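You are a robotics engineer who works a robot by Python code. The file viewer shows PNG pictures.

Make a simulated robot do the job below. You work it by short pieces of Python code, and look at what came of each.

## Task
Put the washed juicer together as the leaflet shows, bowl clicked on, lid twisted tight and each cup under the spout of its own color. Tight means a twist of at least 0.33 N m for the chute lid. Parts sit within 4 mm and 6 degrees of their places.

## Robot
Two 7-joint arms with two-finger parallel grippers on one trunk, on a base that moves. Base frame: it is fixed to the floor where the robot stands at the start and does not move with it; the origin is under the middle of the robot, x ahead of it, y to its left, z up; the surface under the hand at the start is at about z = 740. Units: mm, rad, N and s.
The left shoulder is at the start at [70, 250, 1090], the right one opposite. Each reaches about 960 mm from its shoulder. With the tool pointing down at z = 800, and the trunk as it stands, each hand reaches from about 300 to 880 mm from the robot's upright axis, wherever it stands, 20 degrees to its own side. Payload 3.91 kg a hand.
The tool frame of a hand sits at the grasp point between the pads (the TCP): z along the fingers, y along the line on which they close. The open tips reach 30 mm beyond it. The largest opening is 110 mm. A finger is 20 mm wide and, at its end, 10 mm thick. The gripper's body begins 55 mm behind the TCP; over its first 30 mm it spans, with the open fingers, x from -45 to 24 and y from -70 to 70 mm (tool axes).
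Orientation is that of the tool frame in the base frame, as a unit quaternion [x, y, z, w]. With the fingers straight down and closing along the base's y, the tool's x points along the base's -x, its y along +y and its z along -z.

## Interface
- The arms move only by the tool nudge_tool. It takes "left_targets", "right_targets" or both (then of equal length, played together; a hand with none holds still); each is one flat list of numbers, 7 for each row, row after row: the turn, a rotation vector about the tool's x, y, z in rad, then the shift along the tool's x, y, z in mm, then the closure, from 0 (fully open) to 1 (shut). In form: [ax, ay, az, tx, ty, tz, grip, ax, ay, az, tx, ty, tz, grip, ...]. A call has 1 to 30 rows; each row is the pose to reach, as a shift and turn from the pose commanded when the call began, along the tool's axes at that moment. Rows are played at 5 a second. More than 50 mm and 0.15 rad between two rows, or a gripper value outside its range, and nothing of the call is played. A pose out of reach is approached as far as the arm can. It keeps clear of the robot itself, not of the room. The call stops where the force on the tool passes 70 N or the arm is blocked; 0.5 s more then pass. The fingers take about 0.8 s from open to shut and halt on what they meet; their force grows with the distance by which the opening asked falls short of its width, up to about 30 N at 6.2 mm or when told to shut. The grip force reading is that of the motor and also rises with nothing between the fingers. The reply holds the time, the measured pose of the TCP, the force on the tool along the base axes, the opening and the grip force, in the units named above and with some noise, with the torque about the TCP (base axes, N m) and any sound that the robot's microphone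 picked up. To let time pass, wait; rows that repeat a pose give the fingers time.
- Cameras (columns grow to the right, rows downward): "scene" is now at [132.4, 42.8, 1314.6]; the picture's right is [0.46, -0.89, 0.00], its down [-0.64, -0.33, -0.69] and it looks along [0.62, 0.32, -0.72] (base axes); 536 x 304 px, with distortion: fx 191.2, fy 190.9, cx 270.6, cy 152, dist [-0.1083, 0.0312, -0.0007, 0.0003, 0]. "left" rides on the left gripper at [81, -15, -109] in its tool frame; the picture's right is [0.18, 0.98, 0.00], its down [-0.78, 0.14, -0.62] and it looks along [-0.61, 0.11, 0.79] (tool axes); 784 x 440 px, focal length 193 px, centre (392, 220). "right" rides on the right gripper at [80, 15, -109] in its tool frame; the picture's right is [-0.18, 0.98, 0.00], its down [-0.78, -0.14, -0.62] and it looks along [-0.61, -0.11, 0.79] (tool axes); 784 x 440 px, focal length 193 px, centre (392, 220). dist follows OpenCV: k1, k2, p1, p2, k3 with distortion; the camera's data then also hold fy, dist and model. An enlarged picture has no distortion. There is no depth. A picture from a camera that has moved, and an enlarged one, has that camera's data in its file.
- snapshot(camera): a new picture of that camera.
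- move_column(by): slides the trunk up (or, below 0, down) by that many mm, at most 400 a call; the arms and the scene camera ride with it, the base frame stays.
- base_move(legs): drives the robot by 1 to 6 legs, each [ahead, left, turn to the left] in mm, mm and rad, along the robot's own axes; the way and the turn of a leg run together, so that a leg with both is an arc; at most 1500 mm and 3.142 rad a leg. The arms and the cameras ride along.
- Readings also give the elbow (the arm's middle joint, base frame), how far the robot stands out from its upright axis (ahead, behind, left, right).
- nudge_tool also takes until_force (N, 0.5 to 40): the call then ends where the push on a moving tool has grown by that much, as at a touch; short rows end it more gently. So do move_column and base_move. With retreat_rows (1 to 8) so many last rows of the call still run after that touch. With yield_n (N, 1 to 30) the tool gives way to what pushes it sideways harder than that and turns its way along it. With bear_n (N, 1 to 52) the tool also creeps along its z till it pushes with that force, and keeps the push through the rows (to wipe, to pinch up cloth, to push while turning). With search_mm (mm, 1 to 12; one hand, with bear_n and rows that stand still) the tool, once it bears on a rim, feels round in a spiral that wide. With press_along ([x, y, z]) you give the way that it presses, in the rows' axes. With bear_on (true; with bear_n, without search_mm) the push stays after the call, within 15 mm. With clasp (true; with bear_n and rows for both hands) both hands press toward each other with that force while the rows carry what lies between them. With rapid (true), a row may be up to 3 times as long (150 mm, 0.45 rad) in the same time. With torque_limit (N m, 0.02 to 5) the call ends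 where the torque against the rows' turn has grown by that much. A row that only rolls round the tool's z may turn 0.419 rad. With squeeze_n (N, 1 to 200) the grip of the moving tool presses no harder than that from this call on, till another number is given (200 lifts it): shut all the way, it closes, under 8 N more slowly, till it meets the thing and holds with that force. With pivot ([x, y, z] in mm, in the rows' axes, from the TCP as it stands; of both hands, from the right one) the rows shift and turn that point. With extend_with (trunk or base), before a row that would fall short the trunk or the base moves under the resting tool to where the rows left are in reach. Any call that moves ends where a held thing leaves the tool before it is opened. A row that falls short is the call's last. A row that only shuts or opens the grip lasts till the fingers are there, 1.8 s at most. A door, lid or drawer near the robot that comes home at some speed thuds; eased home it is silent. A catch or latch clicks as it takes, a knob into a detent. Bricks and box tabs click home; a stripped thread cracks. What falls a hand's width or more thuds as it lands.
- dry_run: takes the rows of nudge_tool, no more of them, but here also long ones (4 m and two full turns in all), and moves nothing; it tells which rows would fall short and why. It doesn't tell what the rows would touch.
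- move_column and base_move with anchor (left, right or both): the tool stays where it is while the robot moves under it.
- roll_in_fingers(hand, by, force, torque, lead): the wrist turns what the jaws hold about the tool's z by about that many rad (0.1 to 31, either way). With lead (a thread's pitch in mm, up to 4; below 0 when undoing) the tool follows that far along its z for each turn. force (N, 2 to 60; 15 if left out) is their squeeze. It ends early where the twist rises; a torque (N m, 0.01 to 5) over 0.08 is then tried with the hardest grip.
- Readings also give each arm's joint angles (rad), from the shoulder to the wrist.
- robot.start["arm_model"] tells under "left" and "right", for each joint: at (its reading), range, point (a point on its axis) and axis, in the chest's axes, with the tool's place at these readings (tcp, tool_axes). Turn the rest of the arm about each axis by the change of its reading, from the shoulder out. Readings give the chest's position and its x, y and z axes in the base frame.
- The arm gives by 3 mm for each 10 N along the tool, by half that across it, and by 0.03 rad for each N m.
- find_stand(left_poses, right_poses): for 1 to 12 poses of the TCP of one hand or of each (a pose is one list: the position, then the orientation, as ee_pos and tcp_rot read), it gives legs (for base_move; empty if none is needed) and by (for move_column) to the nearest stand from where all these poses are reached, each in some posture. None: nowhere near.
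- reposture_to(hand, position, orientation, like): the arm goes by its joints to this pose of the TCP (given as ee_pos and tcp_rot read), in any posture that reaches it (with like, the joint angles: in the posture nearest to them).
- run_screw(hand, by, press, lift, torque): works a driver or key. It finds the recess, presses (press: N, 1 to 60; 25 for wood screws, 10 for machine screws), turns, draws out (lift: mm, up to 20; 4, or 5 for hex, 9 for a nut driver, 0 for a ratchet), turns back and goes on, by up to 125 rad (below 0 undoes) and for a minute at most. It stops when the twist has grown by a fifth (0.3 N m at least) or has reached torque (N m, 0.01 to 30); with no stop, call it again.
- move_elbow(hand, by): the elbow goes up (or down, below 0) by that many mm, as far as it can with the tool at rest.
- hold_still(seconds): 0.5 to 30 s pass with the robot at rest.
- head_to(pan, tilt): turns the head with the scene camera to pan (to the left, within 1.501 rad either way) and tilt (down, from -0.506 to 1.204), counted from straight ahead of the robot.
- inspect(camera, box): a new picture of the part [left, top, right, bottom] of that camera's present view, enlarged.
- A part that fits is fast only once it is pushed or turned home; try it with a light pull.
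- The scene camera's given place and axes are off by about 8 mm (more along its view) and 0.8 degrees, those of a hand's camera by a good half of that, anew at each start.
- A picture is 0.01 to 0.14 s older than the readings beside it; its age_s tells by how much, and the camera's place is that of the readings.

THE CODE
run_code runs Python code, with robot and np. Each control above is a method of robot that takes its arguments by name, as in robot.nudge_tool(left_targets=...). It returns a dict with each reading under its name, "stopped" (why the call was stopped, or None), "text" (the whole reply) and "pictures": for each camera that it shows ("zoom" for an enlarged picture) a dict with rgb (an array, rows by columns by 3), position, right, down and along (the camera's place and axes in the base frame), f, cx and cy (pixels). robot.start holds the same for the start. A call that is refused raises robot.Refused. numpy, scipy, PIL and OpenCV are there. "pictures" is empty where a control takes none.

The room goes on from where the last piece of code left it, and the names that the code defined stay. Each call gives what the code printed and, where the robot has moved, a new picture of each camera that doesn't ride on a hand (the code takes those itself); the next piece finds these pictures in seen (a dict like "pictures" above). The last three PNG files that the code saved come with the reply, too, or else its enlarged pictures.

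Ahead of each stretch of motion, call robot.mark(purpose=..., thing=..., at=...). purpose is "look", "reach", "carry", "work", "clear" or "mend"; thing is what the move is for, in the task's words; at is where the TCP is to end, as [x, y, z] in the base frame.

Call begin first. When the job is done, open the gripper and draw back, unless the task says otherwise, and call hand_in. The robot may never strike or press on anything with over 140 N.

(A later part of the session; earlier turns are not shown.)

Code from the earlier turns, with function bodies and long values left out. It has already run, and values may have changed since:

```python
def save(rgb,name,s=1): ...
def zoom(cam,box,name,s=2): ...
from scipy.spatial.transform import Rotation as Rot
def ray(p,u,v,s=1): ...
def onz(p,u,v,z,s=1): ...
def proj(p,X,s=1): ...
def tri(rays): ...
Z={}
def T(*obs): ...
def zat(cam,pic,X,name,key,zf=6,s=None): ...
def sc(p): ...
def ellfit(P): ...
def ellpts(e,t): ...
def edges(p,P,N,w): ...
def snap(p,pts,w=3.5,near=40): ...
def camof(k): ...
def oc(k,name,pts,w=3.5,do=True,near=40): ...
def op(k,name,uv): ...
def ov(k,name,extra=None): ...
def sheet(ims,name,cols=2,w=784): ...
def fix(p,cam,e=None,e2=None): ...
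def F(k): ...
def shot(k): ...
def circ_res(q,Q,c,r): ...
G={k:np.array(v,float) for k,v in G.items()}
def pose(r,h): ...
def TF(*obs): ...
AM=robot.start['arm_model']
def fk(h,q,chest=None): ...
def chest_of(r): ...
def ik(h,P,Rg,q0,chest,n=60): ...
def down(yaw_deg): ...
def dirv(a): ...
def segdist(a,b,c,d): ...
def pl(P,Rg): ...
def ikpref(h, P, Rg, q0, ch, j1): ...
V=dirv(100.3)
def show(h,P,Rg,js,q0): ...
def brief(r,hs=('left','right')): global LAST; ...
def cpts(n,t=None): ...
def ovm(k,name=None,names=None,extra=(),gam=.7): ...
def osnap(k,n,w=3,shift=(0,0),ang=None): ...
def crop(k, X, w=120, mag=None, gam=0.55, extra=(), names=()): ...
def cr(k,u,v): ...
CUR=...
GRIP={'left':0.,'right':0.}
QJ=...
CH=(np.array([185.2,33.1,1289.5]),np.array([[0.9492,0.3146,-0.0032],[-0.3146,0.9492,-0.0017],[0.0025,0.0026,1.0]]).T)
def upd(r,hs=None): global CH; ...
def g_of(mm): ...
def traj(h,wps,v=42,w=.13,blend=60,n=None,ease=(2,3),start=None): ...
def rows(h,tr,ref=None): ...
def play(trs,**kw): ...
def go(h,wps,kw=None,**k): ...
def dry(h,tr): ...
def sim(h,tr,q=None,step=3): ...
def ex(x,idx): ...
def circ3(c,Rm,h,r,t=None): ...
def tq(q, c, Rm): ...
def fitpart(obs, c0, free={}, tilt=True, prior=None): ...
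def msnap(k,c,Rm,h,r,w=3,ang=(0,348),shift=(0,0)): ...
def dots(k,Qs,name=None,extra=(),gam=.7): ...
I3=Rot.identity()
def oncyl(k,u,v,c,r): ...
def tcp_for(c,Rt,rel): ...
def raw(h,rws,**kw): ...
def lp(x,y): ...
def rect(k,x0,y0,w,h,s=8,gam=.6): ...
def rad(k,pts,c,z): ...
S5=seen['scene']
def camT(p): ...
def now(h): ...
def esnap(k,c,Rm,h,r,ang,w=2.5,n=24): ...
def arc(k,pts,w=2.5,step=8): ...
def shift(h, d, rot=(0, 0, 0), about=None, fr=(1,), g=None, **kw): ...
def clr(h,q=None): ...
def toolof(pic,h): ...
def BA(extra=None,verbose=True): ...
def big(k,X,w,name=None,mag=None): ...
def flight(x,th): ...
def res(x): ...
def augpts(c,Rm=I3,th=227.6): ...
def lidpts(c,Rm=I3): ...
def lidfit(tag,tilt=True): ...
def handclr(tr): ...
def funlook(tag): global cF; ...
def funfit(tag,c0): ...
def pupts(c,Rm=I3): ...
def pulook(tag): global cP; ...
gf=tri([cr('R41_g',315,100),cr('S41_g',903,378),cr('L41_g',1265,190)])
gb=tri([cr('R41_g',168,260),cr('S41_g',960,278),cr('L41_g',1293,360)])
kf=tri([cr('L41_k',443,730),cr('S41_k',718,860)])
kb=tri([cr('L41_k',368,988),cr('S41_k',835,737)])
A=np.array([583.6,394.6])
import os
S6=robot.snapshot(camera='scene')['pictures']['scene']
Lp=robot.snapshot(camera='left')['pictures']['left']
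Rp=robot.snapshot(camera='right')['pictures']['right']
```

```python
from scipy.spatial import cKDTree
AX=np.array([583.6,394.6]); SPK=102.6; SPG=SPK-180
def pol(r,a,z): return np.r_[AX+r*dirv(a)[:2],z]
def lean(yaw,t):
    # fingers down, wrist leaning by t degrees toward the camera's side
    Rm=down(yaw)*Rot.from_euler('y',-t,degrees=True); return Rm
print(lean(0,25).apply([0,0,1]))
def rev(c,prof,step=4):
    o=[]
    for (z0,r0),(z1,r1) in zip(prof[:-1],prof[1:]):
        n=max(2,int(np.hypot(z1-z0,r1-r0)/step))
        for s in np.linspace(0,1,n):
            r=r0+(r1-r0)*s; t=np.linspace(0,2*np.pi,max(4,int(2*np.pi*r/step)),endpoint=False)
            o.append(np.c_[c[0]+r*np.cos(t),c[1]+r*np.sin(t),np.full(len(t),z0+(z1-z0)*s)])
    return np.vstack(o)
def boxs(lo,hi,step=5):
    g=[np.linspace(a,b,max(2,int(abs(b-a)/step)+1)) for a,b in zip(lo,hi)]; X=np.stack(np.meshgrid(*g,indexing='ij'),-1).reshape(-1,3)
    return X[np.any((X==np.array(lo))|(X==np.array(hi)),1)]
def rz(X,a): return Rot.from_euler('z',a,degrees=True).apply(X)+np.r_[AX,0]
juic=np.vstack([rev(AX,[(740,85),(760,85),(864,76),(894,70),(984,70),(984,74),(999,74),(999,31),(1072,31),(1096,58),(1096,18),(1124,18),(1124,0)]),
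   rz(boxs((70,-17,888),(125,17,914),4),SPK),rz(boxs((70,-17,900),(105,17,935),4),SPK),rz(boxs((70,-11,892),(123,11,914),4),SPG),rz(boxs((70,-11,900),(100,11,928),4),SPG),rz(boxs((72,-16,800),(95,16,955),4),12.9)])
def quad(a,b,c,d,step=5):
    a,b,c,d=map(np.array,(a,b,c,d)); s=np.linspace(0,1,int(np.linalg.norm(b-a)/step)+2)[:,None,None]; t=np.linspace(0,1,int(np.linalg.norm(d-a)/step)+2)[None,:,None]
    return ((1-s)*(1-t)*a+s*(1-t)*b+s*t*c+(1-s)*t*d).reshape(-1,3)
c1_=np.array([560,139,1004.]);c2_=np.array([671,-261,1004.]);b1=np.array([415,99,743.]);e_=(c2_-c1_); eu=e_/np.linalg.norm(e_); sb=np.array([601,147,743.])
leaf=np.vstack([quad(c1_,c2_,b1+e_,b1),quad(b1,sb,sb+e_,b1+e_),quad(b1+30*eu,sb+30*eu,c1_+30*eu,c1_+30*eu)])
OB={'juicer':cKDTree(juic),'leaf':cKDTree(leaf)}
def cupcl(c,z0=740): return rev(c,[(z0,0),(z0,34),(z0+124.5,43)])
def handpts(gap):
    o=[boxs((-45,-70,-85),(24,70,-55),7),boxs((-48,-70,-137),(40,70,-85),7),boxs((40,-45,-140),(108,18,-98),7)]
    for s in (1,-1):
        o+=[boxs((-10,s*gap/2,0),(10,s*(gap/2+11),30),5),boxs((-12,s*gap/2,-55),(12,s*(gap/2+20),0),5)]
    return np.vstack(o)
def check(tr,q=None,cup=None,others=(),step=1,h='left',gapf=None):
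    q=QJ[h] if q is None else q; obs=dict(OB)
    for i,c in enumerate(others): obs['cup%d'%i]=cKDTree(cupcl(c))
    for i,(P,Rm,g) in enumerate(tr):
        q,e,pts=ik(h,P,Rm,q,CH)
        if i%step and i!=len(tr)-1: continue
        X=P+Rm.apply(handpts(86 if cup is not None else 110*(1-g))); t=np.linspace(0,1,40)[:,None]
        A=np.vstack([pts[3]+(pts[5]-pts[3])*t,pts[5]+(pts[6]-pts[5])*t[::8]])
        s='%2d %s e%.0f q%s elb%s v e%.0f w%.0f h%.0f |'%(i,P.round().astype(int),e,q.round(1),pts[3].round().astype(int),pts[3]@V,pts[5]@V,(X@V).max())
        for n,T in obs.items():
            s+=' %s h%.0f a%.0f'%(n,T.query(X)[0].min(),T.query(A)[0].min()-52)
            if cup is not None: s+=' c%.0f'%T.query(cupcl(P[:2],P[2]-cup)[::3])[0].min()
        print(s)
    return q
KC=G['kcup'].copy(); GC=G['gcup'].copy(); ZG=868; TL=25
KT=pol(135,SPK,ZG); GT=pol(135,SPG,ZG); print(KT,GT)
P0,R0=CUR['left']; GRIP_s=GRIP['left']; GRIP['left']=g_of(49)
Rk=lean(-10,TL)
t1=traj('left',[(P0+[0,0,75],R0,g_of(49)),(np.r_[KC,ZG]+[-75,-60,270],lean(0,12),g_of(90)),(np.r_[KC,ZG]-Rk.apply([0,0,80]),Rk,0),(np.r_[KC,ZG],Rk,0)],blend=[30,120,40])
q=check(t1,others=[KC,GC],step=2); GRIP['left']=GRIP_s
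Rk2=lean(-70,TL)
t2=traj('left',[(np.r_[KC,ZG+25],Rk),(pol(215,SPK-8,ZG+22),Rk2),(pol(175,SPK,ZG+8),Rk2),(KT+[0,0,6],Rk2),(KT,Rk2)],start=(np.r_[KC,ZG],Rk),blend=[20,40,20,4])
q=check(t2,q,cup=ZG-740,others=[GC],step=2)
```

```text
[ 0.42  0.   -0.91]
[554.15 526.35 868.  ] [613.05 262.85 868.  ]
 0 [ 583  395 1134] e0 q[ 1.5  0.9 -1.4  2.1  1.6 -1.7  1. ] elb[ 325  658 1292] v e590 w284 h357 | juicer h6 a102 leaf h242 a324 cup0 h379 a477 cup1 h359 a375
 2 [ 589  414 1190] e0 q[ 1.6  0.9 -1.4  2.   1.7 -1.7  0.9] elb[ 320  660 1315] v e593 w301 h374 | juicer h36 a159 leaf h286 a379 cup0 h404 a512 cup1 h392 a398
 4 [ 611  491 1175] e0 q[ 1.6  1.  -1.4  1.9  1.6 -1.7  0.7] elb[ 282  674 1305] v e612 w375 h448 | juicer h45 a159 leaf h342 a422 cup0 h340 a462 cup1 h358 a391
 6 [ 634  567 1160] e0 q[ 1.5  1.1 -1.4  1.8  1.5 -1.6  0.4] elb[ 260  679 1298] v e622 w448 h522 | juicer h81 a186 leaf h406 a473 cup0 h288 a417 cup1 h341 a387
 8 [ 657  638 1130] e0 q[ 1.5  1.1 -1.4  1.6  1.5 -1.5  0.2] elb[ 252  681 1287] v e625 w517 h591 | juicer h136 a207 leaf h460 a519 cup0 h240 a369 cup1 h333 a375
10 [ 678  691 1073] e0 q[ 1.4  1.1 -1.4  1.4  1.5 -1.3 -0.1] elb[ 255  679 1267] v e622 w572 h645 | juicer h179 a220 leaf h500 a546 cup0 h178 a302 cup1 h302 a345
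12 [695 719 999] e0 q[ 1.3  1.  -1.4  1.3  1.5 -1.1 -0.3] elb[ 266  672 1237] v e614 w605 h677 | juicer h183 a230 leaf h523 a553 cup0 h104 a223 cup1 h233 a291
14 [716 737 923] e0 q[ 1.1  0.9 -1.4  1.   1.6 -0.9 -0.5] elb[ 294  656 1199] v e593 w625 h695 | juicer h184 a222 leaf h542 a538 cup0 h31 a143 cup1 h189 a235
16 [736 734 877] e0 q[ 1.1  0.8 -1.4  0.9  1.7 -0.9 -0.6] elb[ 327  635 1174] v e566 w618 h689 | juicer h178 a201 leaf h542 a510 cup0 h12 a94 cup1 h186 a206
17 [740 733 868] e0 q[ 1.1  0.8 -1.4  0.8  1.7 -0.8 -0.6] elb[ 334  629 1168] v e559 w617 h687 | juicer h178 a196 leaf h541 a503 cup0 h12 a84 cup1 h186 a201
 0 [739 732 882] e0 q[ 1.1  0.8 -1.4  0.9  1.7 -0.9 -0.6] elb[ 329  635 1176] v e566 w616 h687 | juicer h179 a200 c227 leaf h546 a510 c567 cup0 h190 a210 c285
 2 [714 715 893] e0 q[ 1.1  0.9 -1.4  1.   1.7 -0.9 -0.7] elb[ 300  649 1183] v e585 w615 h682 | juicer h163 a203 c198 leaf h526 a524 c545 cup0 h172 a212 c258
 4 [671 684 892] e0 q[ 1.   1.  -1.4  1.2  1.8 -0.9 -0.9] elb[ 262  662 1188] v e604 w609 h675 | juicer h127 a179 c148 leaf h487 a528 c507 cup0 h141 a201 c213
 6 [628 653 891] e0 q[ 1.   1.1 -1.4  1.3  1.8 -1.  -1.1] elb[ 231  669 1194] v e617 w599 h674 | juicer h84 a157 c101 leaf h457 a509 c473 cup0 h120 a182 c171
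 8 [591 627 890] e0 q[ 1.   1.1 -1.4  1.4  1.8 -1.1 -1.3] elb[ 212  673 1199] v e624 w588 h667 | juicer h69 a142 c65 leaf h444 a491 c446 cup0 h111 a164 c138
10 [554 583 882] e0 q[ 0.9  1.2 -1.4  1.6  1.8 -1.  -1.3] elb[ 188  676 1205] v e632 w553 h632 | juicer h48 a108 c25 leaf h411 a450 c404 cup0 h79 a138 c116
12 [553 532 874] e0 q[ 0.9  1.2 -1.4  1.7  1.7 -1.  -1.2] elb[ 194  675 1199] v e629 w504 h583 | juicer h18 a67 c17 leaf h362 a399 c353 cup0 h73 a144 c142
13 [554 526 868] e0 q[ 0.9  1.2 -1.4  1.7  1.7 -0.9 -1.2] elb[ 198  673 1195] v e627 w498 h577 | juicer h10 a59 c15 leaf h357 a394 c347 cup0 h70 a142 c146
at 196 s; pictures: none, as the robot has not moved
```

```python
for tl in (20,25,30,35,40):
  for yw in (-60,-77):
    for zg in (864,870):
        X=pol(135,SPK,zg)+lean(yw,tl).apply(handpts(108)); d,i=OB['juicer'].query(X); j=d.argmin()
        X2=pol(135,SPG,zg)+lean(yw+180,tl).apply(handpts(108))
        cu=cKDTree(cupcl(KT)).query(pol(135,SPK,zg)+lean(yw,tl).apply(boxs((-45,-70,-85),(24,70,-55),7)))[0].min()
        print(tl,yw,zg,round(d.min()),lean(yw,tl).inv().apply(X[j]-pol(135,SPK,zg)).round(),'cup',round(cu),'green: juicer',round(OB['juicer'].query(X2)[0].min()),'leaf',round(OB['leaf'].query(X2)[0].min()))
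TL=30; ZG=866
Rk2=lean(-70,TL); Rg=lean(0,TL); Rg2=lean(106,TL)
KT=pol(135,SPK,ZG); GT=pol(135,SPG,ZG)
GRIP['left']=0
t3=traj('left',[(KT-Rk2.apply([0,0,90]),Rk2,0),(np.r_[GC,ZG]-Rg.apply([0,0,90]),Rg,0),(np.r_[GC,ZG],Rg,0)],start=(KT,Rk2),blend=[40,40])
GRIP['left']=GRIP_s
q3=check(t3,q,others=[KT,GC],step=2)
t4=traj('left',[(np.r_[GC,ZG]+[5,-8,60],Rg),(pol(190,200,1020),lean(35,TL)),(pol(175,250,1030),lean(80,TL)),(pol(185,293,1020),lean(112,TL)),(pol(185,290,ZG+10),lean(110,TL)),(GT+[0,0,6],Rg2),(GT,Rg2)],start=(np.r_[GC,ZG],Rg),blend=[40,120,80,50,25,4])
q4=check(t4,q3,cup=ZG-740,others=[KT],step=1)
```

```text
20 -60 864 1 [-45. -21. -55.] cup 43 green: juicer 7 leaf 44
20 -60 870 2 [-45. -21. -55.] cup 49 green: juicer 11 leaf 41
20 -77 864 7 [-45. -14. -55.] cup 43 green: juicer 12 leaf 32
20 -77 870 7 [-45. -14. -55.] cup 49 green: juicer 15 leaf 30
25 -60 864 7 [-45. -28. -55.] cup 39 green: juicer 13 leaf 44
25 -60 870 8 [-45. -28. -55.] cup 45 green: juicer 17 leaf 42
25 -77 864 13 [-45. -14. -55.] cup 39 green: juicer 15 leaf 29
25 -77 870 13 [-45. -14. -55.] cup 45 green: juicer 20 leaf 26
30 -60 864 12 [-45. -28. -55.] cup 36 green: juicer 16 leaf 40
30 -60 870 13 [-45. -28. -55.] cup 41 green: juicer 21 leaf 41
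30 -77 864 17 [-37.  -0. -55.] cup 36 green: juicer 18 leaf 30
30 -77 870 19 [-45. -14. -55.] cup 41 green: juicer 23 leaf 27
35 -60 864 17 [-30. -21. -55.] cup 32 green: juicer 19 leaf 37
35 -60 870 19 [-45. -28. -55.] cup 38 green: juicer 24 leaf 38
35 -77 864 20 [-37. -14. -55.] cup 32 green: juicer 21 leaf 28
35 -77 870 25 [-30. -14. -55.] cup 38 green: juicer 26 leaf 28
40 -60 864 20 [-37. -21. -55.] cup 28 green: juicer 22 leaf 34
40 -60 870 24 [-30. -21. -55.] cup 34 green: juicer 26 leaf 35
40 -77 864 23 [-37. -14. -55.] cup 28 green: juicer 25 leaf 20
40 -77 870 28 [-37. -14. -55.] cup 34 green: juicer 29 leaf 20
 0 [552 533 878] e0 q[ 0.9  1.2 -1.4  1.7  1.8 -0.9 -1.3] elb[ 187  675 1198] v e630 w519 h590 | juicer h26 a74 leaf h367 a411 cup0 h12 a91 cup1 h64 a135
 2 [535 566 932] e0 q[ 0.9  1.3 -1.3  1.7  1.9 -1.  -1.3] elb[ 157  682 1229] v e643 w554 h625 | juicer h47 a134 leaf h395 a448 cup0 h42 a155 cup1 h103 a165
 4 [505 585 944] e0 q[ 0.9  1.4 -1.3  1.8  1.9 -0.9 -1.2] elb[ 116  682 1254] v e650 w575 h645 | juicer h74 a164 leaf h407 a469 cup0 h62 a179 cup1 h110 a160
 6 [464 606 944] e0 q[ 0.9  1.5 -1.4  1.9  1.9 -0.7 -1. ] elb[  71  676 1286] v e652 w591 h658 | juicer h105 a195 leaf h423 a490 cup0 h87 a202 cup1 h94 a153
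 8 [421 627 944] e0 q[ 0.8  1.7 -1.4  2.   1.9 -0.6 -0.9] elb[  35  664 1319] v e647 w604 h662 | juicer h138 a230 leaf h444 a514 cup0 h119 a231 cup1 h61 a155
10 [378 648 944] e0 q[ 0.8  1.8 -1.5  2.   1.8 -0.4 -0.6] elb[   8  650 1351] v e639 w612 h679 | juicer h171 a267 leaf h470 a537 cup0 h149 a264 cup1 h48 a154
12 [351 661 942] e0 q[ 0.7  1.8 -1.5  2.1  1.5 -0.3 -0.1] elb[   0  643 1373] v e633 w608 h679 | juicer h186 a287 leaf h486 a547 cup0 h162 a282 cup1 h47 a158
14 [359 672 892] e0 q[ 0.7  1.7 -1.5  2.   1.3 -0.2  0.1] elb[  22  658 1337] v e644 w614 h684 | juicer h184 a265 leaf h492 a545 cup0 h147 a251 cup1 h12 a107
16 [374 672 866] e0 q[ 0.7  1.7 -1.6  1.9  1.1 -0.2  0.2] elb[  39  666 1313] v e648 w611 h682 | juicer h176 a245 leaf h489 a537 cup0 h134 a227 cup1 h12 a78
 0 [375 670 879] e0 q[ 0.7  1.7 -1.6  1.9  1.2 -0.2  0.2] elb[  33  664 1321] v e647 w609 h680 | juicer h178 a247 c186 leaf h491 a536 c520 cup0 h137 a232 c145
 1 [377 664 906] e0 q[ 0.7  1.7 -1.5  2.   1.2 -0.3  0.1] elb[  23  659 1335] v e644 w603 h673 | juicer h170 a251 c179 leaf h485 a532 c512 cup0 h133 a242 c141
 2 [381 636 933] e0 q[ 0.8  1.8 -1.5  2.1  1.1 -0.3  0.3] elb[  11  653 1346] v e640 w574 h645 | juicer h152 a246 c159 leaf h458 a507 c484 cup0 h126 a246 c124
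 3 [383 608 942] e0 q[ 0.9  1.8 -1.6  2.2  0.8 -0.4  0.7] elb[   7  651 1341] v e639 w536 h607 | juicer h135 a224 c142 leaf h430 a476 c456 cup0 h117 a241 c109
 4 [386 568 953] e0 q[ 0.9  1.7 -1.7  2.3  0.6 -0.6  1. ] elb[   9  653 1333] v e641 w491 h561 | juicer h122 a200 c123 leaf h393 a437 c418 cup0 h114 a239 c93
 5 [389 529 964] e0 q[ 1.   1.7 -1.7  2.4  0.5 -0.8  1.2] elb[  20  658 1321] v e644 w445 h522 | juicer h111 a179 c112 leaf h356 a400 c380 cup0 h121 a244 c86
 6 [392 490 975] e26 q[ 1.   1.6 -1.7  2.5  0.4 -0.9  1.3] elb[  41  667 1304] v e649 w413 h483 | juicer h90 a161 c98 leaf h321 a374 c343 cup0 h135 a242 c87
 7 [395 451 986] e69 q[ 1.   1.5 -1.7  2.5  0.3 -1.1  1.5] elb[  72  676 1282] v e652 w390 h444 | juicer h75 a142 c80 leaf h286 a351 c306 cup0 h151 a230 c98
 8 [400 412 997] e97 q[ 1.   1.4 -1.7  2.5  0.3 -1.4  1.6] elb[ 121  682 1250] v e649 w352 h404 | juicer h66 a113 c68 leaf h250 a315 c269 cup0 h166 a220 c115
 9 [ 408  373 1007] e99 q[ 1.   1.2 -1.7  2.5  0.4 -1.7  1.8] elb[ 195  676 1205] v e630 w293 h363 | juicer h63 a79 c60 leaf h213 a257 c231 cup0 h185 a223 c135
10 [ 420  340 1015] e78 q[ 1.   0.9 -1.6  2.5  0.5 -1.9  2. ] elb[ 275  648 1160] v e589 w225 h325 | juicer h63 a70 c56 leaf h179 a199 c196 cup0 h202 a254 c155
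11 [ 436  312 1020] e50 q[ 1.2  0.7 -1.8  2.5  0.7 -2.   2.4] elb[ 375  616 1192] v e539 w170 h291 | juicer h64 a89 c54 leaf h148 a166 c165 cup0 h218 a287 c171
12 [ 455  288 1024] e20 q[ 1.3  0.6 -1.9  2.5  0.9 -2.   2.6] elb[ 434  579 1218] v e492 w133 h260 | juicer h64 a90 c51 leaf h117 a156 c136 cup0 h231 a302 c184
13 [ 475  271 1026] e0 q[ 1.4  0.5 -1.8  2.5  1.  -2.   2.8] elb[ 462  555 1228] v e463 w108 h234 | juicer h63 a87 c49 leaf h93 a149 c113 cup0 h241 a310 c193
14 [ 495  258 1027] e0 q[ 1.4  0.4 -1.8  2.4  1.1 -2.   2.9] elb[ 479  537 1234] v e442 w84 h213 | juicer h63 a80 c48 leaf h78 a130 c93 cup0 h249 a314 c201
15 [ 515  247 1027] e0 q[ 1.4  0.4 -1.8  2.3  1.2 -2.   2.9] elb[ 491  522 1237] v e426 w64 h194 | juicer h63 a70 c48 leaf h71 a114 c75 cup0 h257 a316 c209
16 [ 539  237 1027] e1 q[ 1.4  0.3 -1.8  2.2  1.2 -2.   3. ] elb[ 500  509 1236] v e412 w46 h175 | juicer h66 a60 c36 leaf h55 a102 c59 cup0 h265 a316 c216
17 [ 568  230 1026] e3 q[ 1.4  0.3 -1.7  2.   1.3 -2.   3. ] elb[ 506  498 1231] v e399 w31 h157 | juicer h70 a51 c19 leaf h53 a97 c49 cup0 h272 a312 c223
18 [ 597  227 1024] e5 q[ 1.4  0.3 -1.7  1.9  1.3 -2.   3. ] elb[ 511  488 1227] v e389 w22 h142 | juicer h74 a43 c10 leaf h56 a102 c54 cup0 h276 a309 c228
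19 [ 625  226 1020] e6 q[ 1.4  0.2 -1.7  1.8  1.3 -2.   3. ] elb[ 516  477 1221] v e377 w16 h138 | juicer h82 a35 c16 leaf h57 a113 c66 cup0 h279 a303 c234
20 [ 644  224 1006] e8 q[ 1.3  0.2 -1.6  1.7  1.3 -2.   3. ] elb[ 517  467 1203] v e367 w12 h140 | juicer h83 a19 c21 leaf h55 a117 c77 cup0 h275 a287 c239
21 [653 223 967] e7 q[ 1.2  0.2 -1.6  1.6  1.2 -2.   3. ] elb[ 509  458 1168] v e359 w9 h136 | juicer h54 a-13 c23 leaf h47 a96 c89 cup0 h266 a254 c240
22 [650 222 927] e4 q[ 1.1  0.2 -1.6  1.6  1.1 -2.   3. ] elb[ 497  451 1133] v e354 w9 h135 | juicer h43 a-29 c20 leaf h42 a73 c80 cup0 h256 a221 c237
23 [646 223 886] e0 q[ 1.1  0.2 -1.6  1.5  1.  -2.   3. ] elb[ 486  446 1110] v e352 w11 h137 | juicer h49 a-51 c18 leaf h31 a59 c57 cup0 h251 a200 c232
24 [629 243 874] e0 q[ 1.1  0.2 -1.6  1.6  1.  -1.9  3. ] elb[ 472  467 1106] v e375 w33 h158 | juicer h37 a-43 c20 leaf h24 a46 c66 cup0 h227 a192 c207
25 [616 259 872] e0 q[ 1.   0.3 -1.6  1.6  1.  -1.9  2.9] elb[ 462  484 1108] v e393 w51 h174 | juicer h27 a-40 c19 leaf h29 a38 c79 cup0 h209 a190 c189
26 [613 263 866] e0 q[ 1.   0.3 -1.6  1.6  0.9 -1.9  2.9] elb[ 459  487 1106] v e397 w55 h178 | juicer h20 a-36 c15 leaf h32 a36 c82 cup0 h205 a186 c184
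at 196 s; pictures: none, as the robot has not moved
```

```python
def armcl(pts):
    t=np.linspace(0,1,40)[:,None]; A=np.vstack([pts[3]+(pts[5]-pts[3])*t,pts[2]+(pts[3]-pts[2])*t])
    return [round(OB[n].query(A)[0].min()-52) for n in OB]
def scan(P,Rm,q0,j1s):
    out={}
    q=np.array(q0)
    for j1 in j1s:
        q,e,pts=ikpref('left',P,Rm,q,CH,j1); out[round(j1,2)]=q
        print(round(j1,2),'e%.1f'%e,q.round(2),pts[3].round(),'v%.0f'%(pts[3]@V),armcl(pts))
    return out
print('place, outside grip'); sA=scan(GT,lean(103,25),q4,np.arange(1.0,2.9,.2))
print('place, wall pinch'); sB=scan(pol(177,SPG,876),down(13),[1,.5,-1.5,1.6,1,-1.6,1.2],np.arange(1.0,2.9,.2))
print('pick'); sC=scan(np.r_[GC,ZG],lean(30,25),q3,np.arange(.7,2.9,.2))
```

```text
place, outside grip
1.0 e0.0 [ 1.    0.34 -1.58  1.7   0.89 -1.87  2.86] [ 443.  499. 1095.] v411 [-27, 39]
1.2 e0.0 [ 1.18  0.32 -1.81  1.7   1.07 -1.71  2.97] [ 477.  501. 1153.] v408 [-50, 39]
1.4 e0.1 [ 1.19  0.32 -1.81  1.7   1.07 -1.71  2.97] [ 477.  501. 1153.] v408 [-50, 39]
1.6 e0.1 [ 1.19  0.32 -1.81  1.7   1.07 -1.71  2.97] [ 477.  501. 1153.] v408 [-50, 39]
1.8 e0.2 [ 1.19  0.32 -1.81  1.7   1.07 -1.71  2.97] [ 477.  501. 1154.] v408 [-50, 39]
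2.0 e0.3 [ 1.19  0.32 -1.81  1.7   1.07 -1.71  2.97] [ 477.  501. 1154.] v408 [-50, 39]
2.2 e0.3 [ 1.19  0.32 -1.81  1.7   1.07 -1.71  2.97] [ 477.  501. 1154.] v408 [-50, 39]
2.4 e0.4 [ 1.19  0.32 -1.82  1.7   1.07 -1.71  2.97] [ 477.  501. 1154.] v408 [-50, 40]
2.6 e0.4 [ 1.19  0.32 -1.82  1.7   1.07 -1.7   2.97] [ 477.  501. 1154.] v408 [-50, 40]
2.8 e0.5 [ 1.19  0.32 -1.82  1.7   1.07 -1.7   2.97] [ 477.  501. 1154.] v408 [-50, 40]
place, wall pinch
1.0 e0.0 [ 1.    0.44 -1.52  1.79  1.02 -1.5   1.27] [ 421.  531. 1104.] v447 [-40, 69]
1.2 e0.0 [ 1.2   0.43 -1.76  1.79  1.15 -1.32  1.36] [ 454.  537. 1164.] v447 [-44, 69]
1.4 e0.0 [ 1.4   0.37 -2.01  1.79  1.28 -1.13  1.44] [ 487.  525. 1230.] v430 [-24, 69]
1.6 e0.0 [ 1.6   0.24 -2.27  1.79  1.42 -0.89  1.5 ] [ 519.  489. 1301.] v388 [2, 69]
1.8 e0.0 [ 1.78  0.04 -2.54  1.79  1.62 -0.6   1.52] [ 545.  418. 1371.] v314 [30, 69]
2.0 e0.0 [ 1.78  0.04 -2.54  1.79  1.62 -0.6   1.52] [ 545.  418. 1371.] v314 [30, 69]
2.2 e0.0 [ 1.78  0.04 -2.54  1.79  1.62 -0.6   1.52] [ 545.  418. 1371.] v314 [30, 69]
2.4 e0.1 [ 1.78  0.04 -2.54  1.79  1.62 -0.6   1.52] [ 545.  418. 1371.] v314 [30, 69]
2.6 e0.1 [ 1.78  0.04 -2.54  1.79  1.62 -0.6   1.52] [ 545.  418. 1371.] v314 [30, 69]
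2.8 e0.1 [ 1.78  0.04 -2.54  1.79  1.62 -0.6   1.52] [ 545.  418. 1371.] v314 [30, 69]
pick
0.7 e0.0 [ 0.7   1.62 -1.55  1.99  0.59 -0.54  1.21] [  48.  669. 1303.] v650 [240, 504]
0.9 e0.0 [ 0.9   1.62 -1.74  1.99  0.6  -0.55  1.19] [  45.  668. 1300.] v649 [240, 504]
1.1 e0.0 [ 1.1   1.62 -1.93  1.99  0.61 -0.55  1.17] [  42.  667. 1298.] v649 [240, 504]
1.3 e0.0 [ 1.3   1.63 -2.13  1.99  0.62 -0.56  1.15] [  39.  666. 1295.] v648 [240, 504]
1.5 e0.0 [ 1.5   1.64 -2.31  1.99  0.63 -0.57  1.13] [  35.  664. 1291.] v647 [240, 504]
1.7 e0.0 [ 1.7   1.65 -2.5   1.99  0.65 -0.58  1.09] [  29.  662. 1285.] v646 [240, 504]
1.9 e0.0 [ 1.74  1.66 -2.54  1.99  0.65 -0.59  1.09] [  28.  661. 1283.] v646 [240, 504]
2.1 e0.1 [ 1.74  1.66 -2.54  1.99  0.65 -0.59  1.08] [  28.  661. 1283.] v646 [240, 504]
2.3 e0.1 [ 1.74  1.66 -2.54  1.99  0.65 -0.59  1.08] [  28.  661. 1283.] v646 [240, 504]
2.5 e0.1 [ 1.74  1.66 -2.54  1.99  0.65 -0.59  1.08] [  28.  661. 1283.] v646 [240, 504]
2.7 e0.2 [ 1.74  1.66 -2.54  1.99  0.65 -0.59  1.08] [  28.  661. 1283.] v646 [240, 504]
at 196 s; pictures: none, as the robot has not moved
```

```python
print([k for k in robot.start]); print(robot.start['text'][:2500])
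CH0=CH
for dz in (0,100,150,200,250):
    CH=(CH0[0]+[0,0,dz],CH0[1]); print('dz',dz)
    scan(GT,lean(-68,-38),[1,.34,-1.58,1.7,.9,-1.8,-.2],np.arange(.8,1.9,.2))
CH=CH0
for yw in (-77,-70,-62,-55):
  for tl in (30,35,40,45):
    X2=GT+lean(yw,-tl).apply(handpts(108)); d,i=OB['juicer'].query(X2); j=d.argmin(); W=GT+lean(yw,-tl).apply([0,0,-192])
    print(yw,tl,'juicer',round(d.min()),handpts(108)[j].round(),'leaf',round(OB['leaf'].query(X2)[0].min()),'wrist',round(OB['leaf'].query(W)[0]-52))
```

```text
['stopped', 'text', 'clock', 'left_ee_pos', 'left_tcp_rot', 'left_wrist_force', 'left_ft_torque', 'left_finger_gap', 'left_finger_force', 'left_joint angles', 'left_elbow', 'right_ee_pos', 'right_tcp_rot', 'right_wrist_force', 'right_ft_torque', 'right_finger_gap', 'right_finger_force', 'right_joint angles', 'right_elbow', 'trunk travel left (down, up)', 'robot x, y, heading', 'stands out', 'chest position', 'chest axes', 'head pan, tilt', 'pictures', 'arm_model']
clock: 0.0
left_ee_pos: [405.6, 464.0, 1092.6]
left_tcp_rot: [0.0, 1.0, -0.001, -0.001]
left_wrist_force: [0.0, -0.4, 0.4]
left_ft_torque: [0.01, 0.0, -0.01]
left_finger_gap: 109.9
left_finger_force: 0.1
left_joint angles: [0.105, 1.895, 0.234, 2.037, 2.014, -1.714, 0.52]
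left_elbow: [76.5, 629.7, 1223.2]
right_ee_pos: [577.7, 3.2, 1098.5]
right_tcp_rot: [0.0, 1.0, -0.001, -0.001]
right_wrist_force: [0.6, 0.0, -1.4]
right_ft_torque: [0.02, 0.01, 0.03]
right_finger_gap: 110.0
right_finger_force: 0.0
right_joint angles: [1.688, 0.22, -1.197, 1.471, -1.491, 1.976, -1.852]
right_elbow: [459.3, -319.2, 1141.1]
trunk travel left (down, up): [-525.0, 415.0]
robot x, y, heading: [0.3, -5.6, -0.002]
stands out: [627.0, 290.0, 712.0, 396.0]
chest position: [3.4, 1.9, 1089.4]
chest axes: [[1.0, 0.0, -0.0033], [0.0, 1.0, -0.0017], [0.0033, 0.0017, 1.0]]
head pan, tilt: [0.478, 0.799]
dz 0
0.8 e0.0 [ 1.09  0.22 -1.73  1.55  1.04 -1.98 -0.09] [ 481.  464. 1118.] v371 [-48, 42]
1.0 e0.0 [ 1.09  0.22 -1.73  1.55  1.04 -1.98 -0.09] [ 481.  464. 1118.] v371 [-48, 42]
1.2 e0.0 [ 1.2   0.2  -1.87  1.55  1.17 -1.87 -0.03] [ 502.  461. 1154.] v364 [-48, 44]
1.4 e0.0 [ 1.4   0.11 -2.15  1.55  1.41 -1.65  0.04] [ 536.  436. 1224.] v333 [-8, 46]
1.6 e0.0 [ 1.6  -0.07 -2.45  1.55  1.68 -1.36  0.04] [ 564.  374. 1299.] v267 [45, 46]
1.8 e0.0 [ 1.65 -0.14 -2.54  1.55  1.78 -1.26  0.03] [ 568.  348. 1319.] v241 [61, 46]
dz 100
0.8 e0.0 [ 0.8   0.17 -1.53  1.31  0.66 -1.94 -0.29] [ 428.  424. 1126.] v341 [-10, 36]
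1.0 e0.0 [ 1.    0.15 -1.84  1.31  0.97 -1.79 -0.13] [ 475.  431. 1183.] v339 [-20, 42]
1.2 e0.0 [ 1.2   0.05 -2.17  1.31  1.27 -1.57 -0.03] [ 521.  410. 1247.] v310 [11, 45]
1.4 e0.0 [ 1.39 -0.14 -2.54  1.31  1.63 -1.28  0.  ] [ 559.  348. 1316.] v242 [60, 46]
1.6 e0.0 [ 1.39 -0.14 -2.54  1.31  1.63 -1.28  0.  ] [ 559.  348. 1316.] v242 [60, 46]
1.8 e0.0 [ 1.39 -0.14 -2.54  1.31  1.63 -1.28  0.  ] [ 559.  348. 1316.] v242 [60, 46]
dz 150
0.8 e0.0 [ 0.8   0.12 -1.63  1.16  0.7  -1.8  -0.28] [ 435.  405. 1174.] v321 [0, 37]
1.0 e0.0 [ 1.    0.07 -1.99  1.16  1.04 -1.63 -0.13] [ 485.  403. 1230.] v310 [8, 43]
1.2 e0.0 [ 1.2  -0.07 -2.39  1.16  1.42 -1.38 -0.05] [ 533.  364. 1295.] v263 [46, 46]
1.4 e0.0 [ 1.26 -0.15 -2.54  1.16  1.57 -1.28 -0.04] [ 546.  339. 1317.] v236 [63, 46]
1.6 e0.0 [ 1.26 -0.15 -2.54  1.16  1.57 -1.28 -0.04] [ 546.  339. 1317.] v236 [63, 46]
1.8 e0.1 [ 1.26 -0.15 -2.54  1.16  1.57 -1.28 -0.04] [ 546.  339. 1317.] v236 [63, 46]
dz 200
0.8 e0.0 [ 0.8   0.04 -1.76  0.97  0.77 -1.65 -0.28] [ 443.  377. 1221.] v291 [23, 38]
1.0 e0.0 [ 1.   -0.04 -2.2   0.97  1.19 -1.45 -0.15] [ 495.  361. 1277.] v267 [42, 43]
1.2 e0.0 [ 1.12 -0.17 -2.54  0.97  1.53 -1.27 -0.11] [ 526.  324. 1318.] v225 [68, 45]
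1.4 e0.0 [ 1.12 -0.17 -2.54  0.97  1.53 -1.27 -0.11] [ 526.  324. 1318.] v225 [68, 45]
1.6 e0.1 [ 1.12 -0.17 -2.54  0.97  1.53 -1.27 -0.11] [ 526.  324. 1318.] v225 [68, 45]
1.8 e0.1 [ 1.12 -0.17 -2.54  0.97  1.53 -1.27 -0.11] [ 526.  324. 1318.] v225 [68, 45]
dz 250
0.8 e0.0 [ 0.8  -0.08 -1.96  0.71  0.93 -1.46 -0.3 ] [ 453.  330. 1270.] v244 [56, 39]
1.0 e0.0 [ 0.96 -0.21 -2.54  0.71  1.5  -1.25 -0.22] [ 496.  297. 1317.] v204 [78, 43]
1.2 e0.0 [ 0.96 -0.21 -2.54  0.71  1.5  -1.25 -0.22] [ 496.  297. 1317.] v204 [78, 43]
1.4 e0.1 [ 0.96 -0.21 -2.54  0.71  1.5  -1.25 -0.22] [ 496.  297. 1318.] v204 [78, 43]
1.6 e0.1 [ 0.96 -0.21 -2.54  0.71  1.5  -1.25 -0.22] [ 496.  298. 1318.] v204 [78, 43]
1.8 e0.1 [ 0.96 -0.21 -2.54  0.71  1.5  -1.25 -0.22] [ 496.  298. 1318.] v204 [78, 43]
-77 30 juicer 18 [108.   4. -98.] leaf 29 wrist 33
-77 35 juicer 26 [ 24.   7. -55.] leaf 21 wrist 30
-77 40 juicer 30 [ 24.   7. -55.] leaf 14 wrist 27
-77 45 juicer 35 [ 24.   7. -55.] leaf 9 wrist 25
-70 30 juicer 17 [108.  18. -98.] leaf 26 wrist 44
-70 35 juicer 25 [ 24.  14. -55.] leaf 20 wrist 43
-70 40 juicer 29 [ 24.  14. -55.] leaf 15 wrist 42
-70 45 juicer 33 [ 24.  14. -55.] leaf 13 wrist 41
-62 30 juicer 15 [108.  18. -98.] leaf 35 wrist 57
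-62 35 juicer 23 [ 24.  14. -55.] leaf 32 wrist 58
-62 40 juicer 27 [ 24.  14. -55.] leaf 30 wrist 59
-62 45 juicer 26 [10. 54. 30.] leaf 27 wrist 60
-55 30 juicer 14 [108.  18. -98.] leaf 45 wrist 69
-55 35 juicer 22 [ 24.  14. -55.] leaf 43 wrist 71
-55 40 juicer 21 [10. 54. 30.] leaf 41 wrist 74
-55 45 juicer 19 [10. 54. 30.] leaf 39 wrist 76
at 196 s; pictures: none, as the robot has not moved
```

```python
CH=CH0; TL=30; ZG=866
P0,R0=CUR['left']; GRIP['left']=g_of(49)
Rk=lean(-10,TL); Rk2=lean(-73,TL)
t1=traj('left',[(P0+[0,0,80],R0,g_of(49)),(np.r_[KC,ZG]+[-85,-70,280],lean(0,14),g_of(90)),(np.r_[KC,ZG]-Rk.apply([0,0,80]),Rk,0),(np.r_[KC,ZG],Rk,0)],blend=[30,120,40])
q1=check(t1,others=[KC,GC],step=4)
t2=traj('left',[(np.r_[KC,ZG+25],Rk),(pol(215,SPK-8,ZG+22),Rk2),(pol(175,SPK,ZG+8),Rk2),(KT+[0,0,6],Rk2),(KT,Rk2)],start=(np.r_[KC,ZG],Rk),blend=[20,40,20,4])
q2=check(t2,q1,cup=ZG-740,others=[GC],step=3)
GRIP['left']=0
Rg=lean(-85,-35); Rg2=lean(-58,-36)
t3=traj('left',[(KT-Rk2.apply([0,0,100]),Rk2,0),(np.r_[GC,ZG]-Rg.apply([0,0,100]),Rg,0),(np.r_[GC,ZG],Rg,0)],start=(KT,Rk2),blend=[40,40])
q3=check(t3,q2,others=[KT,GC],step=2)
CH=(CH0[0]+[0,0,195],CH0[1]); GRIP['left']=1
t4=traj('left',[(pol(195,195,1050),lean(-75,-35)),(pol(215,250,1045),lean(-65,-35)),(pol(195,300,1040),Rg2),(pol(190,296,ZG+10),Rg2),(GT+[0,0,6],Rg2),(GT,Rg2)],start=(np.r_[GC,ZG+195],Rg),blend=[120,80,50,25,4])
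q4=check(t4,q3,cup=ZG-740,others=[KT],step=1)
CH=CH0; GRIP['left']=GRIP_s
```

```text
0 [ 583  395 1134] e0 q[ 1.5  0.9 -1.4  2.1  1.6 -1.7  1. ] elb[ 325  658 1292] v e590 w284 h357 | juicer h6 a103 leaf h242 a324 cup0 h379 a478 cup1 h360 a375
 4 [ 608  489 1181] e0 q[ 1.6  1.  -1.4  1.9  1.6 -1.7  0.7] elb[ 279  675 1307] v e614 w374 h447 | juicer h46 a163 leaf h343 a424 cup0 h346 a469 cup1 h362 a393
 8 [ 651  637 1131] e0 q[ 1.5  1.1 -1.4  1.6  1.5 -1.4  0.2] elb[ 239  683 1286] v e629 w519 h592 | juicer h132 a204 leaf h458 a516 cup0 h242 a371 cup1 h330 a376
12 [688 718 996] e0 q[ 1.2  1.1 -1.4  1.3  1.6 -1.  -0.3] elb[ 247  676 1236] v e621 w609 h679 | juicer h177 a226 leaf h520 a552 cup0 h100 a220 cup1 h216 a282
16 [735 734 875] e0 q[ 1.1  0.9 -1.4  0.9  1.7 -0.8 -0.6] elb[ 313  639 1169] v e573 w624 h692 | juicer h175 a205 leaf h542 a516 cup0 h12 a88 cup1 h174 a195
17 [740 733 866] e0 q[ 1.   0.8 -1.4  0.9  1.7 -0.8 -0.6] elb[ 321  633 1164] v e566 w622 h690 | juicer h175 a198 leaf h540 a509 cup0 h12 a78 cup1 h174 a190
 0 [739 733 879] e0 q[ 1.1  0.8 -1.4  0.9  1.7 -0.8 -0.6] elb[ 316  638 1171] v e572 w621 h690 | juicer h176 a206 c227 leaf h546 a515 c567 cup0 h179 a199 c285
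 3 [698 703 890] e0 q[ 1.   1.  -1.3  1.1  1.8 -0.8 -0.9] elb[ 274  656 1180] v e596 w622 h684 | juicer h150 a192 c179 leaf h511 a531 c530 cup0 h151 a197 c241
 6 [639 661 889] e0 q[ 1.   1.1 -1.3  1.3  1.9 -1.  -1.2] elb[ 233  666 1186] v e614 w615 h683 | juicer h94 a167 c113 leaf h469 a523 c482 cup0 h119 a180 c181
 9 [589 625 888] e0 q[ 0.9  1.1 -1.3  1.4  1.9 -1.1 -1.5] elb[ 212  671 1191] v e622 w602 h673 | juicer h70 a147 c63 leaf h452 a501 c444 cup0 h110 a157 c136
12 [549 551 873] e0 q[ 0.9  1.2 -1.4  1.6  1.8 -1.  -1.4] elb[ 187  674 1195] v e630 w538 h609 | juicer h34 a85 c16 leaf h391 a430 c373 cup0 h62 a128 c127
14 [554 526 866] e0 q[ 0.9  1.1 -1.4  1.6  1.8 -1.  -1.3] elb[ 195  671 1188] v e626 w513 h583 | juicer h17 a61 c15 leaf h366 a406 c347 cup0 h64 a132 c146
 0 [552 533 877] e0 q[ 0.9  1.2 -1.4  1.7  1.8 -1.  -1.3] elb[ 190  673 1194] v e629 w520 h590 | juicer h27 a74 leaf h370 a412 cup0 h12 a91 cup1 h68 a137
 2 [540 565 934] e0 q[ 0.9  1.3 -1.3  1.7  1.9 -1.1 -1.4] elb[ 164  681 1224] v e641 w553 h623 | juicer h46 a132 leaf h396 a448 cup0 h43 a155 cup1 h108 a170
 4 [511 581 951] e0 q[ 1.   1.3 -1.3  1.8  1.7 -1.1 -1.3] elb[ 141  683 1245] v e647 w545 h631 | juicer h58 a140 leaf h416 a449 cup0 h62 a183 cup1 h104 a187
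 6 [481 589 951] e0 q[ 1.   1.4 -1.4  1.9  1.4 -1.2 -1.1] elb[ 127  684 1256] v e650 w514 h617 | juicer h75 a126 leaf h418 a429 cup0 h63 a188 cup1 h78 a191
 8 [446 598 950] e0 q[ 1.   1.4 -1.4  2.1  1.1 -1.3 -1. ] elb[ 114  683 1262] v e651 w483 h602 | juicer h95 a118 leaf h412 a410 cup0 h72 a190 cup1 h62 a189
10 [413 606 949] e0 q[ 1.   1.4 -1.5  2.2  0.9 -1.4 -0.9] elb[ 107  681 1263] v e651 w453 h589 | juicer h95 a110 leaf h391 a387 cup0 h92 a187 cup1 h59 a183
12 [391 616 943] e0 q[ 0.9  1.4 -1.5  2.2  0.6 -1.6 -0.8] elb[ 113  681 1253] v e650 w427 h572 | juicer h87 a105 leaf h376 a360 cup0 h107 a175 cup1 h52 a168
14 [375 655 890] e0 q[ 0.8  1.4 -1.6  2.1  0.6 -1.4 -0.8] elb[ 106  680 1250] v e650 w469 h614 | juicer h105 a131 leaf h418 a394 cup0 h92 a146 cup1 h12 a103
16 [374 672 866] e0 q[ 0.8  1.4 -1.6  2.   0.5 -1.3 -0.8] elb[ 110  680 1244] v e649 w486 h631 | juicer h105 a138 leaf h436 a408 cup0 h90 a134 cup1 h12 a75
 0 [ 375  658 1061] e0 q[ 0.8  1.4 -1.6  2.   0.5 -1.4 -0.8] elb[ 115  680 1434] v e648 w472 h617 | juicer h150 a175 c187 leaf h445 a443 c511 cup0 h224 a291 c162
 1 [ 376  631 1060] e0 q[ 0.8  1.3 -1.6  2.1  0.5 -1.4 -0.7] elb[ 125  679 1424] v e646 w445 h589 | juicer h129 a158 c169 leaf h420 a419 c485 cup0 h210 a287 c147
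 2 [ 379  590 1058] e0 q[ 0.8  1.3 -1.6  2.1  0.5 -1.5 -0.6] elb[ 143  677 1406] v e641 w404 h548 | juicer h102 a133 c146 leaf h383 a384 c446 cup0 h194 a284 c129
 3 [ 382  550 1057] e0 q[ 0.8  1.2 -1.6  2.2  0.5 -1.6 -0.5] elb[ 164  672 1384] v e632 w364 h506 | juicer h79 a113 c130 leaf h347 a350 c407 cup0 h183 a284 c118
 4 [ 384  509 1056] e0 q[ 0.8  1.1 -1.6  2.2  0.5 -1.7 -0.4] elb[ 188  664 1360] v e620 w323 h464 | juicer h61 a99 c116 leaf h311 a317 c369 cup0 h177 a288 c114
 5 [ 387  468 1054] e0 q[ 0.8  1.  -1.6  2.2  0.5 -1.8 -0.4] elb[ 213  651 1333] v e602 w282 h424 | juicer h52 a93 c97 leaf h276 a286 c330 cup0 h178 a297 c119
 6 [ 391  427 1053] e0 q[ 0.7  0.9 -1.6  2.2  0.6 -1.9 -0.3] elb[ 240  633 1305] v e580 w242 h384 | juicer h53 a92 c82 leaf h243 a254 c291 cup0 h184 a308 c130
 7 [ 399  387 1051] e0 q[ 0.8  0.8 -1.7  2.2  0.7 -2.  -0.1] elb[ 288  614 1295] v e553 w201 h343 | juicer h53 a96 c72 leaf h210 a223 c251 cup0 h194 a322 c145
 8 [ 410  348 1050] e0 q[ 0.9  0.7 -1.8  2.2  0.8 -2.   0. ] elb[ 342  589 1295] v e519 w161 h303 | juicer h53 a105 c66 leaf h178 a193 c210 cup0 h208 a337 c164
 9 [ 426  311 1049] e0 q[ 1.   0.5 -1.9  2.1  0.9 -2.   0.1] elb[ 383  559 1291] v e481 w121 h264 | juicer h53 a116 c65 leaf h145 a165 c170 cup0 h224 a353 c184
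10 [ 447  276 1048] e0 q[ 1.   0.4 -1.9  2.   1.  -2.   0.2] elb[ 415  527 1287] v e444 w84 h226 | juicer h56 a116 c67 leaf h116 a140 c129 cup0 h240 a361 c204
11 [ 473  243 1047] e0 q[ 1.   0.3 -1.8  1.9  1.  -2.   0.2] elb[ 440  496 1284] v e409 w48 h191 | juicer h62 a111 c74 leaf h87 a121 c90 cup0 h258 a362 c225
12 [ 505  218 1045] e0 q[ 1.   0.3 -1.8  1.8  1.1 -2.   0.2] elb[ 458  469 1283] v e379 w19 h162 | juicer h69 a104 c76 leaf h66 a110 c54 cup0 h273 a363 c242
13 [ 543  206 1044] e0 q[ 1.   0.2 -1.8  1.7  1.1 -2.   0.2] elb[ 473  448 1287] v e356 w0 h145 | juicer h73 a101 c53 leaf h59 a107 c29 cup0 h282 a368 c249
14 [ 584  207 1043] e0 q[ 1.   0.1 -1.7  1.5  1.1 -1.9  0.1] elb[ 485  434 1294] v e340 w-6 h140 | juicer h75 a101 c33 leaf h50 a116 c32 cup0 h285 a375 c249
15 [ 624  215 1042] e0 q[ 1.1  0.1 -1.7  1.4  1.1 -1.9  0. ] elb[ 496  422 1303] v e327 w-5 h142 | juicer h80 a103 c28 leaf h49 a134 c59 cup0 h287 a382 c248
16 [ 663  222 1033] e0 q[ 1.1  0.1 -1.7  1.2  1.1 -1.9 -0.1] elb[ 505  403 1307] v e306 w-4 h144 | juicer h91 a105 c34 leaf h72 a153 c91 cup0 h289 a386 c250
17 [677 225 996] e0 q[ 1.   0.  -1.7  1.1  1.1 -1.8 -0.1] elb[ 505  381 1295] v e285 w-3 h144 | juicer h83 a94 c39 leaf h82 a142 c103 cup0 h276 a373 c248
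18 [674 225 956] e0 q[ 1.  -0.  -1.8  1.   1.  -1.7 -0.2] elb[ 498  363 1277] v e268 w-3 h145 | juicer h57 a80 c34 leaf h72 a119 c100 cup0 h261 a356 c244
19 [670 224 915] e0 q[ 0.9 -0.1 -1.8  0.8  1.  -1.7 -0.2] elb[ 490  339 1259] v e245 w-3 h145 | juicer h52 a67 c29 leaf h68 a104 c84 cup0 h251 a341 c241
20 [659 230 878] e0 q[ 0.9 -0.1 -1.8  0.7  1.  -1.6 -0.2] elb[ 479  325 1243] v e234 w5 h153 | juicer h54 a56 c23 leaf h54 a82 c68 cup0 h238 a323 c229
21 [634 248 874] e0 q[ 0.9 -0.  -1.8  0.9  1.  -1.6 -0.2] elb[ 470  359 1239] v e269 w26 h174 | juicer h41 a33 c20 leaf h45 a70 c72 cup0 h212 a301 c204
22 [618 260 872] e0 q[ 0.9  0.  -1.8  1.   1.  -1.6 -0.1] elb[ 463  381 1238] v e292 w41 h189 | juicer h30 a21 c19 leaf h40 a62 c80 cup0 h194 a285 c189
23 [613 263 866] e0 q[ 0.9  0.  -1.8  1.   1.  -1.6 -0.1] elb[ 460  382 1235] v e294 w45 h193 | juicer h23 a17 c15 leaf h38 a58 c82 cup0 h189 a279 c184
at 196 s; pictures: none, as the robot has not moved
```

```python
CH=CH0
P0,R0=CUR['left']
robot.mark(purpose='clear',thing='pusher',at=[float(x) for x in P0])
r=play({'left':[(P0,R0,g_of(49))]})
P0,R0=CUR['left']
pre=np.r_[KC,ZG]-Rk.apply([0,0,75])
t1=traj('left',[(P0+[0,0,82],R0,g_of(49)),(np.r_[KC,ZG]+[-85,-70,285],lean(0,14),g_of(90)),(pre,Rk,0)],blend=[30,120])
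d=dry('left',t1)
if 'every row' in d['text'] and r['left_finger_gap']>44:
    robot.mark(purpose='reach',thing='black cup',at=[float(x) for x in np.r_[KC,ZG]])
    r=play({'left':t1})
    Lp=now('left'); Z['L43']=Lp
    zat('left',Lp,np.r_[KC,850],None,'L43_k',3)
    dots('L43_k',[],'a.png',[circ3(np.r_[KC,0],I3,864.5,42.9),circ3(np.r_[KC,0],I3,740,34)])
    save(Lp['rgb'],'b.png',1.5)
    zat('scene',S5,[583,394,1050],'c.png','S43',4)
```

```text
left p [ 581.5  394.4 1120.1] yaw 7.0 z [-0.0, 0.004, -1.0] F [-0.4, -0.1, -0.1] T [0.02, 0.01, 0.01] gap 48.9 0.1 
    q [1.5, 0.91, -1.46, 2.1, 1.55, -1.64, 0.99] elbow [321.6, 659.3, 1286.7]
stopped None t 196.8 chest [187.4, 32.0, 1302.7] {'left_mean force': [0.06, 0.45, 0.56], 'right_mean force': [-0.04, -0.05, -0.2], "left joints allow a turn about the tool's z of": [3.84, -1.92]}
17 rows; every row is in reach
left p [705.2 738.3 932.3] yaw -9.9 z [0.494, -0.09, -0.865] F [0.0, 0.2, 0.0] T [-0.04, -0.04, -0.01] gap 107.7 0.1 
    q [1.09, 1.01, -1.34, 1.15, 1.66, -0.82, -0.48] elbow [262.5, 665.7, 1199.5]
stopped None t 201.4 chest [187.5, 32.7, 1301.9] {"left joints allow a turn about the tool's z of": [2.443, -3.491]}
now left [706.6  739.9  932.39] yaw -9.8 [0.493, -0.087, -0.866]
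at 201 s; pictures: scene, a.png, b.png, c.png
```

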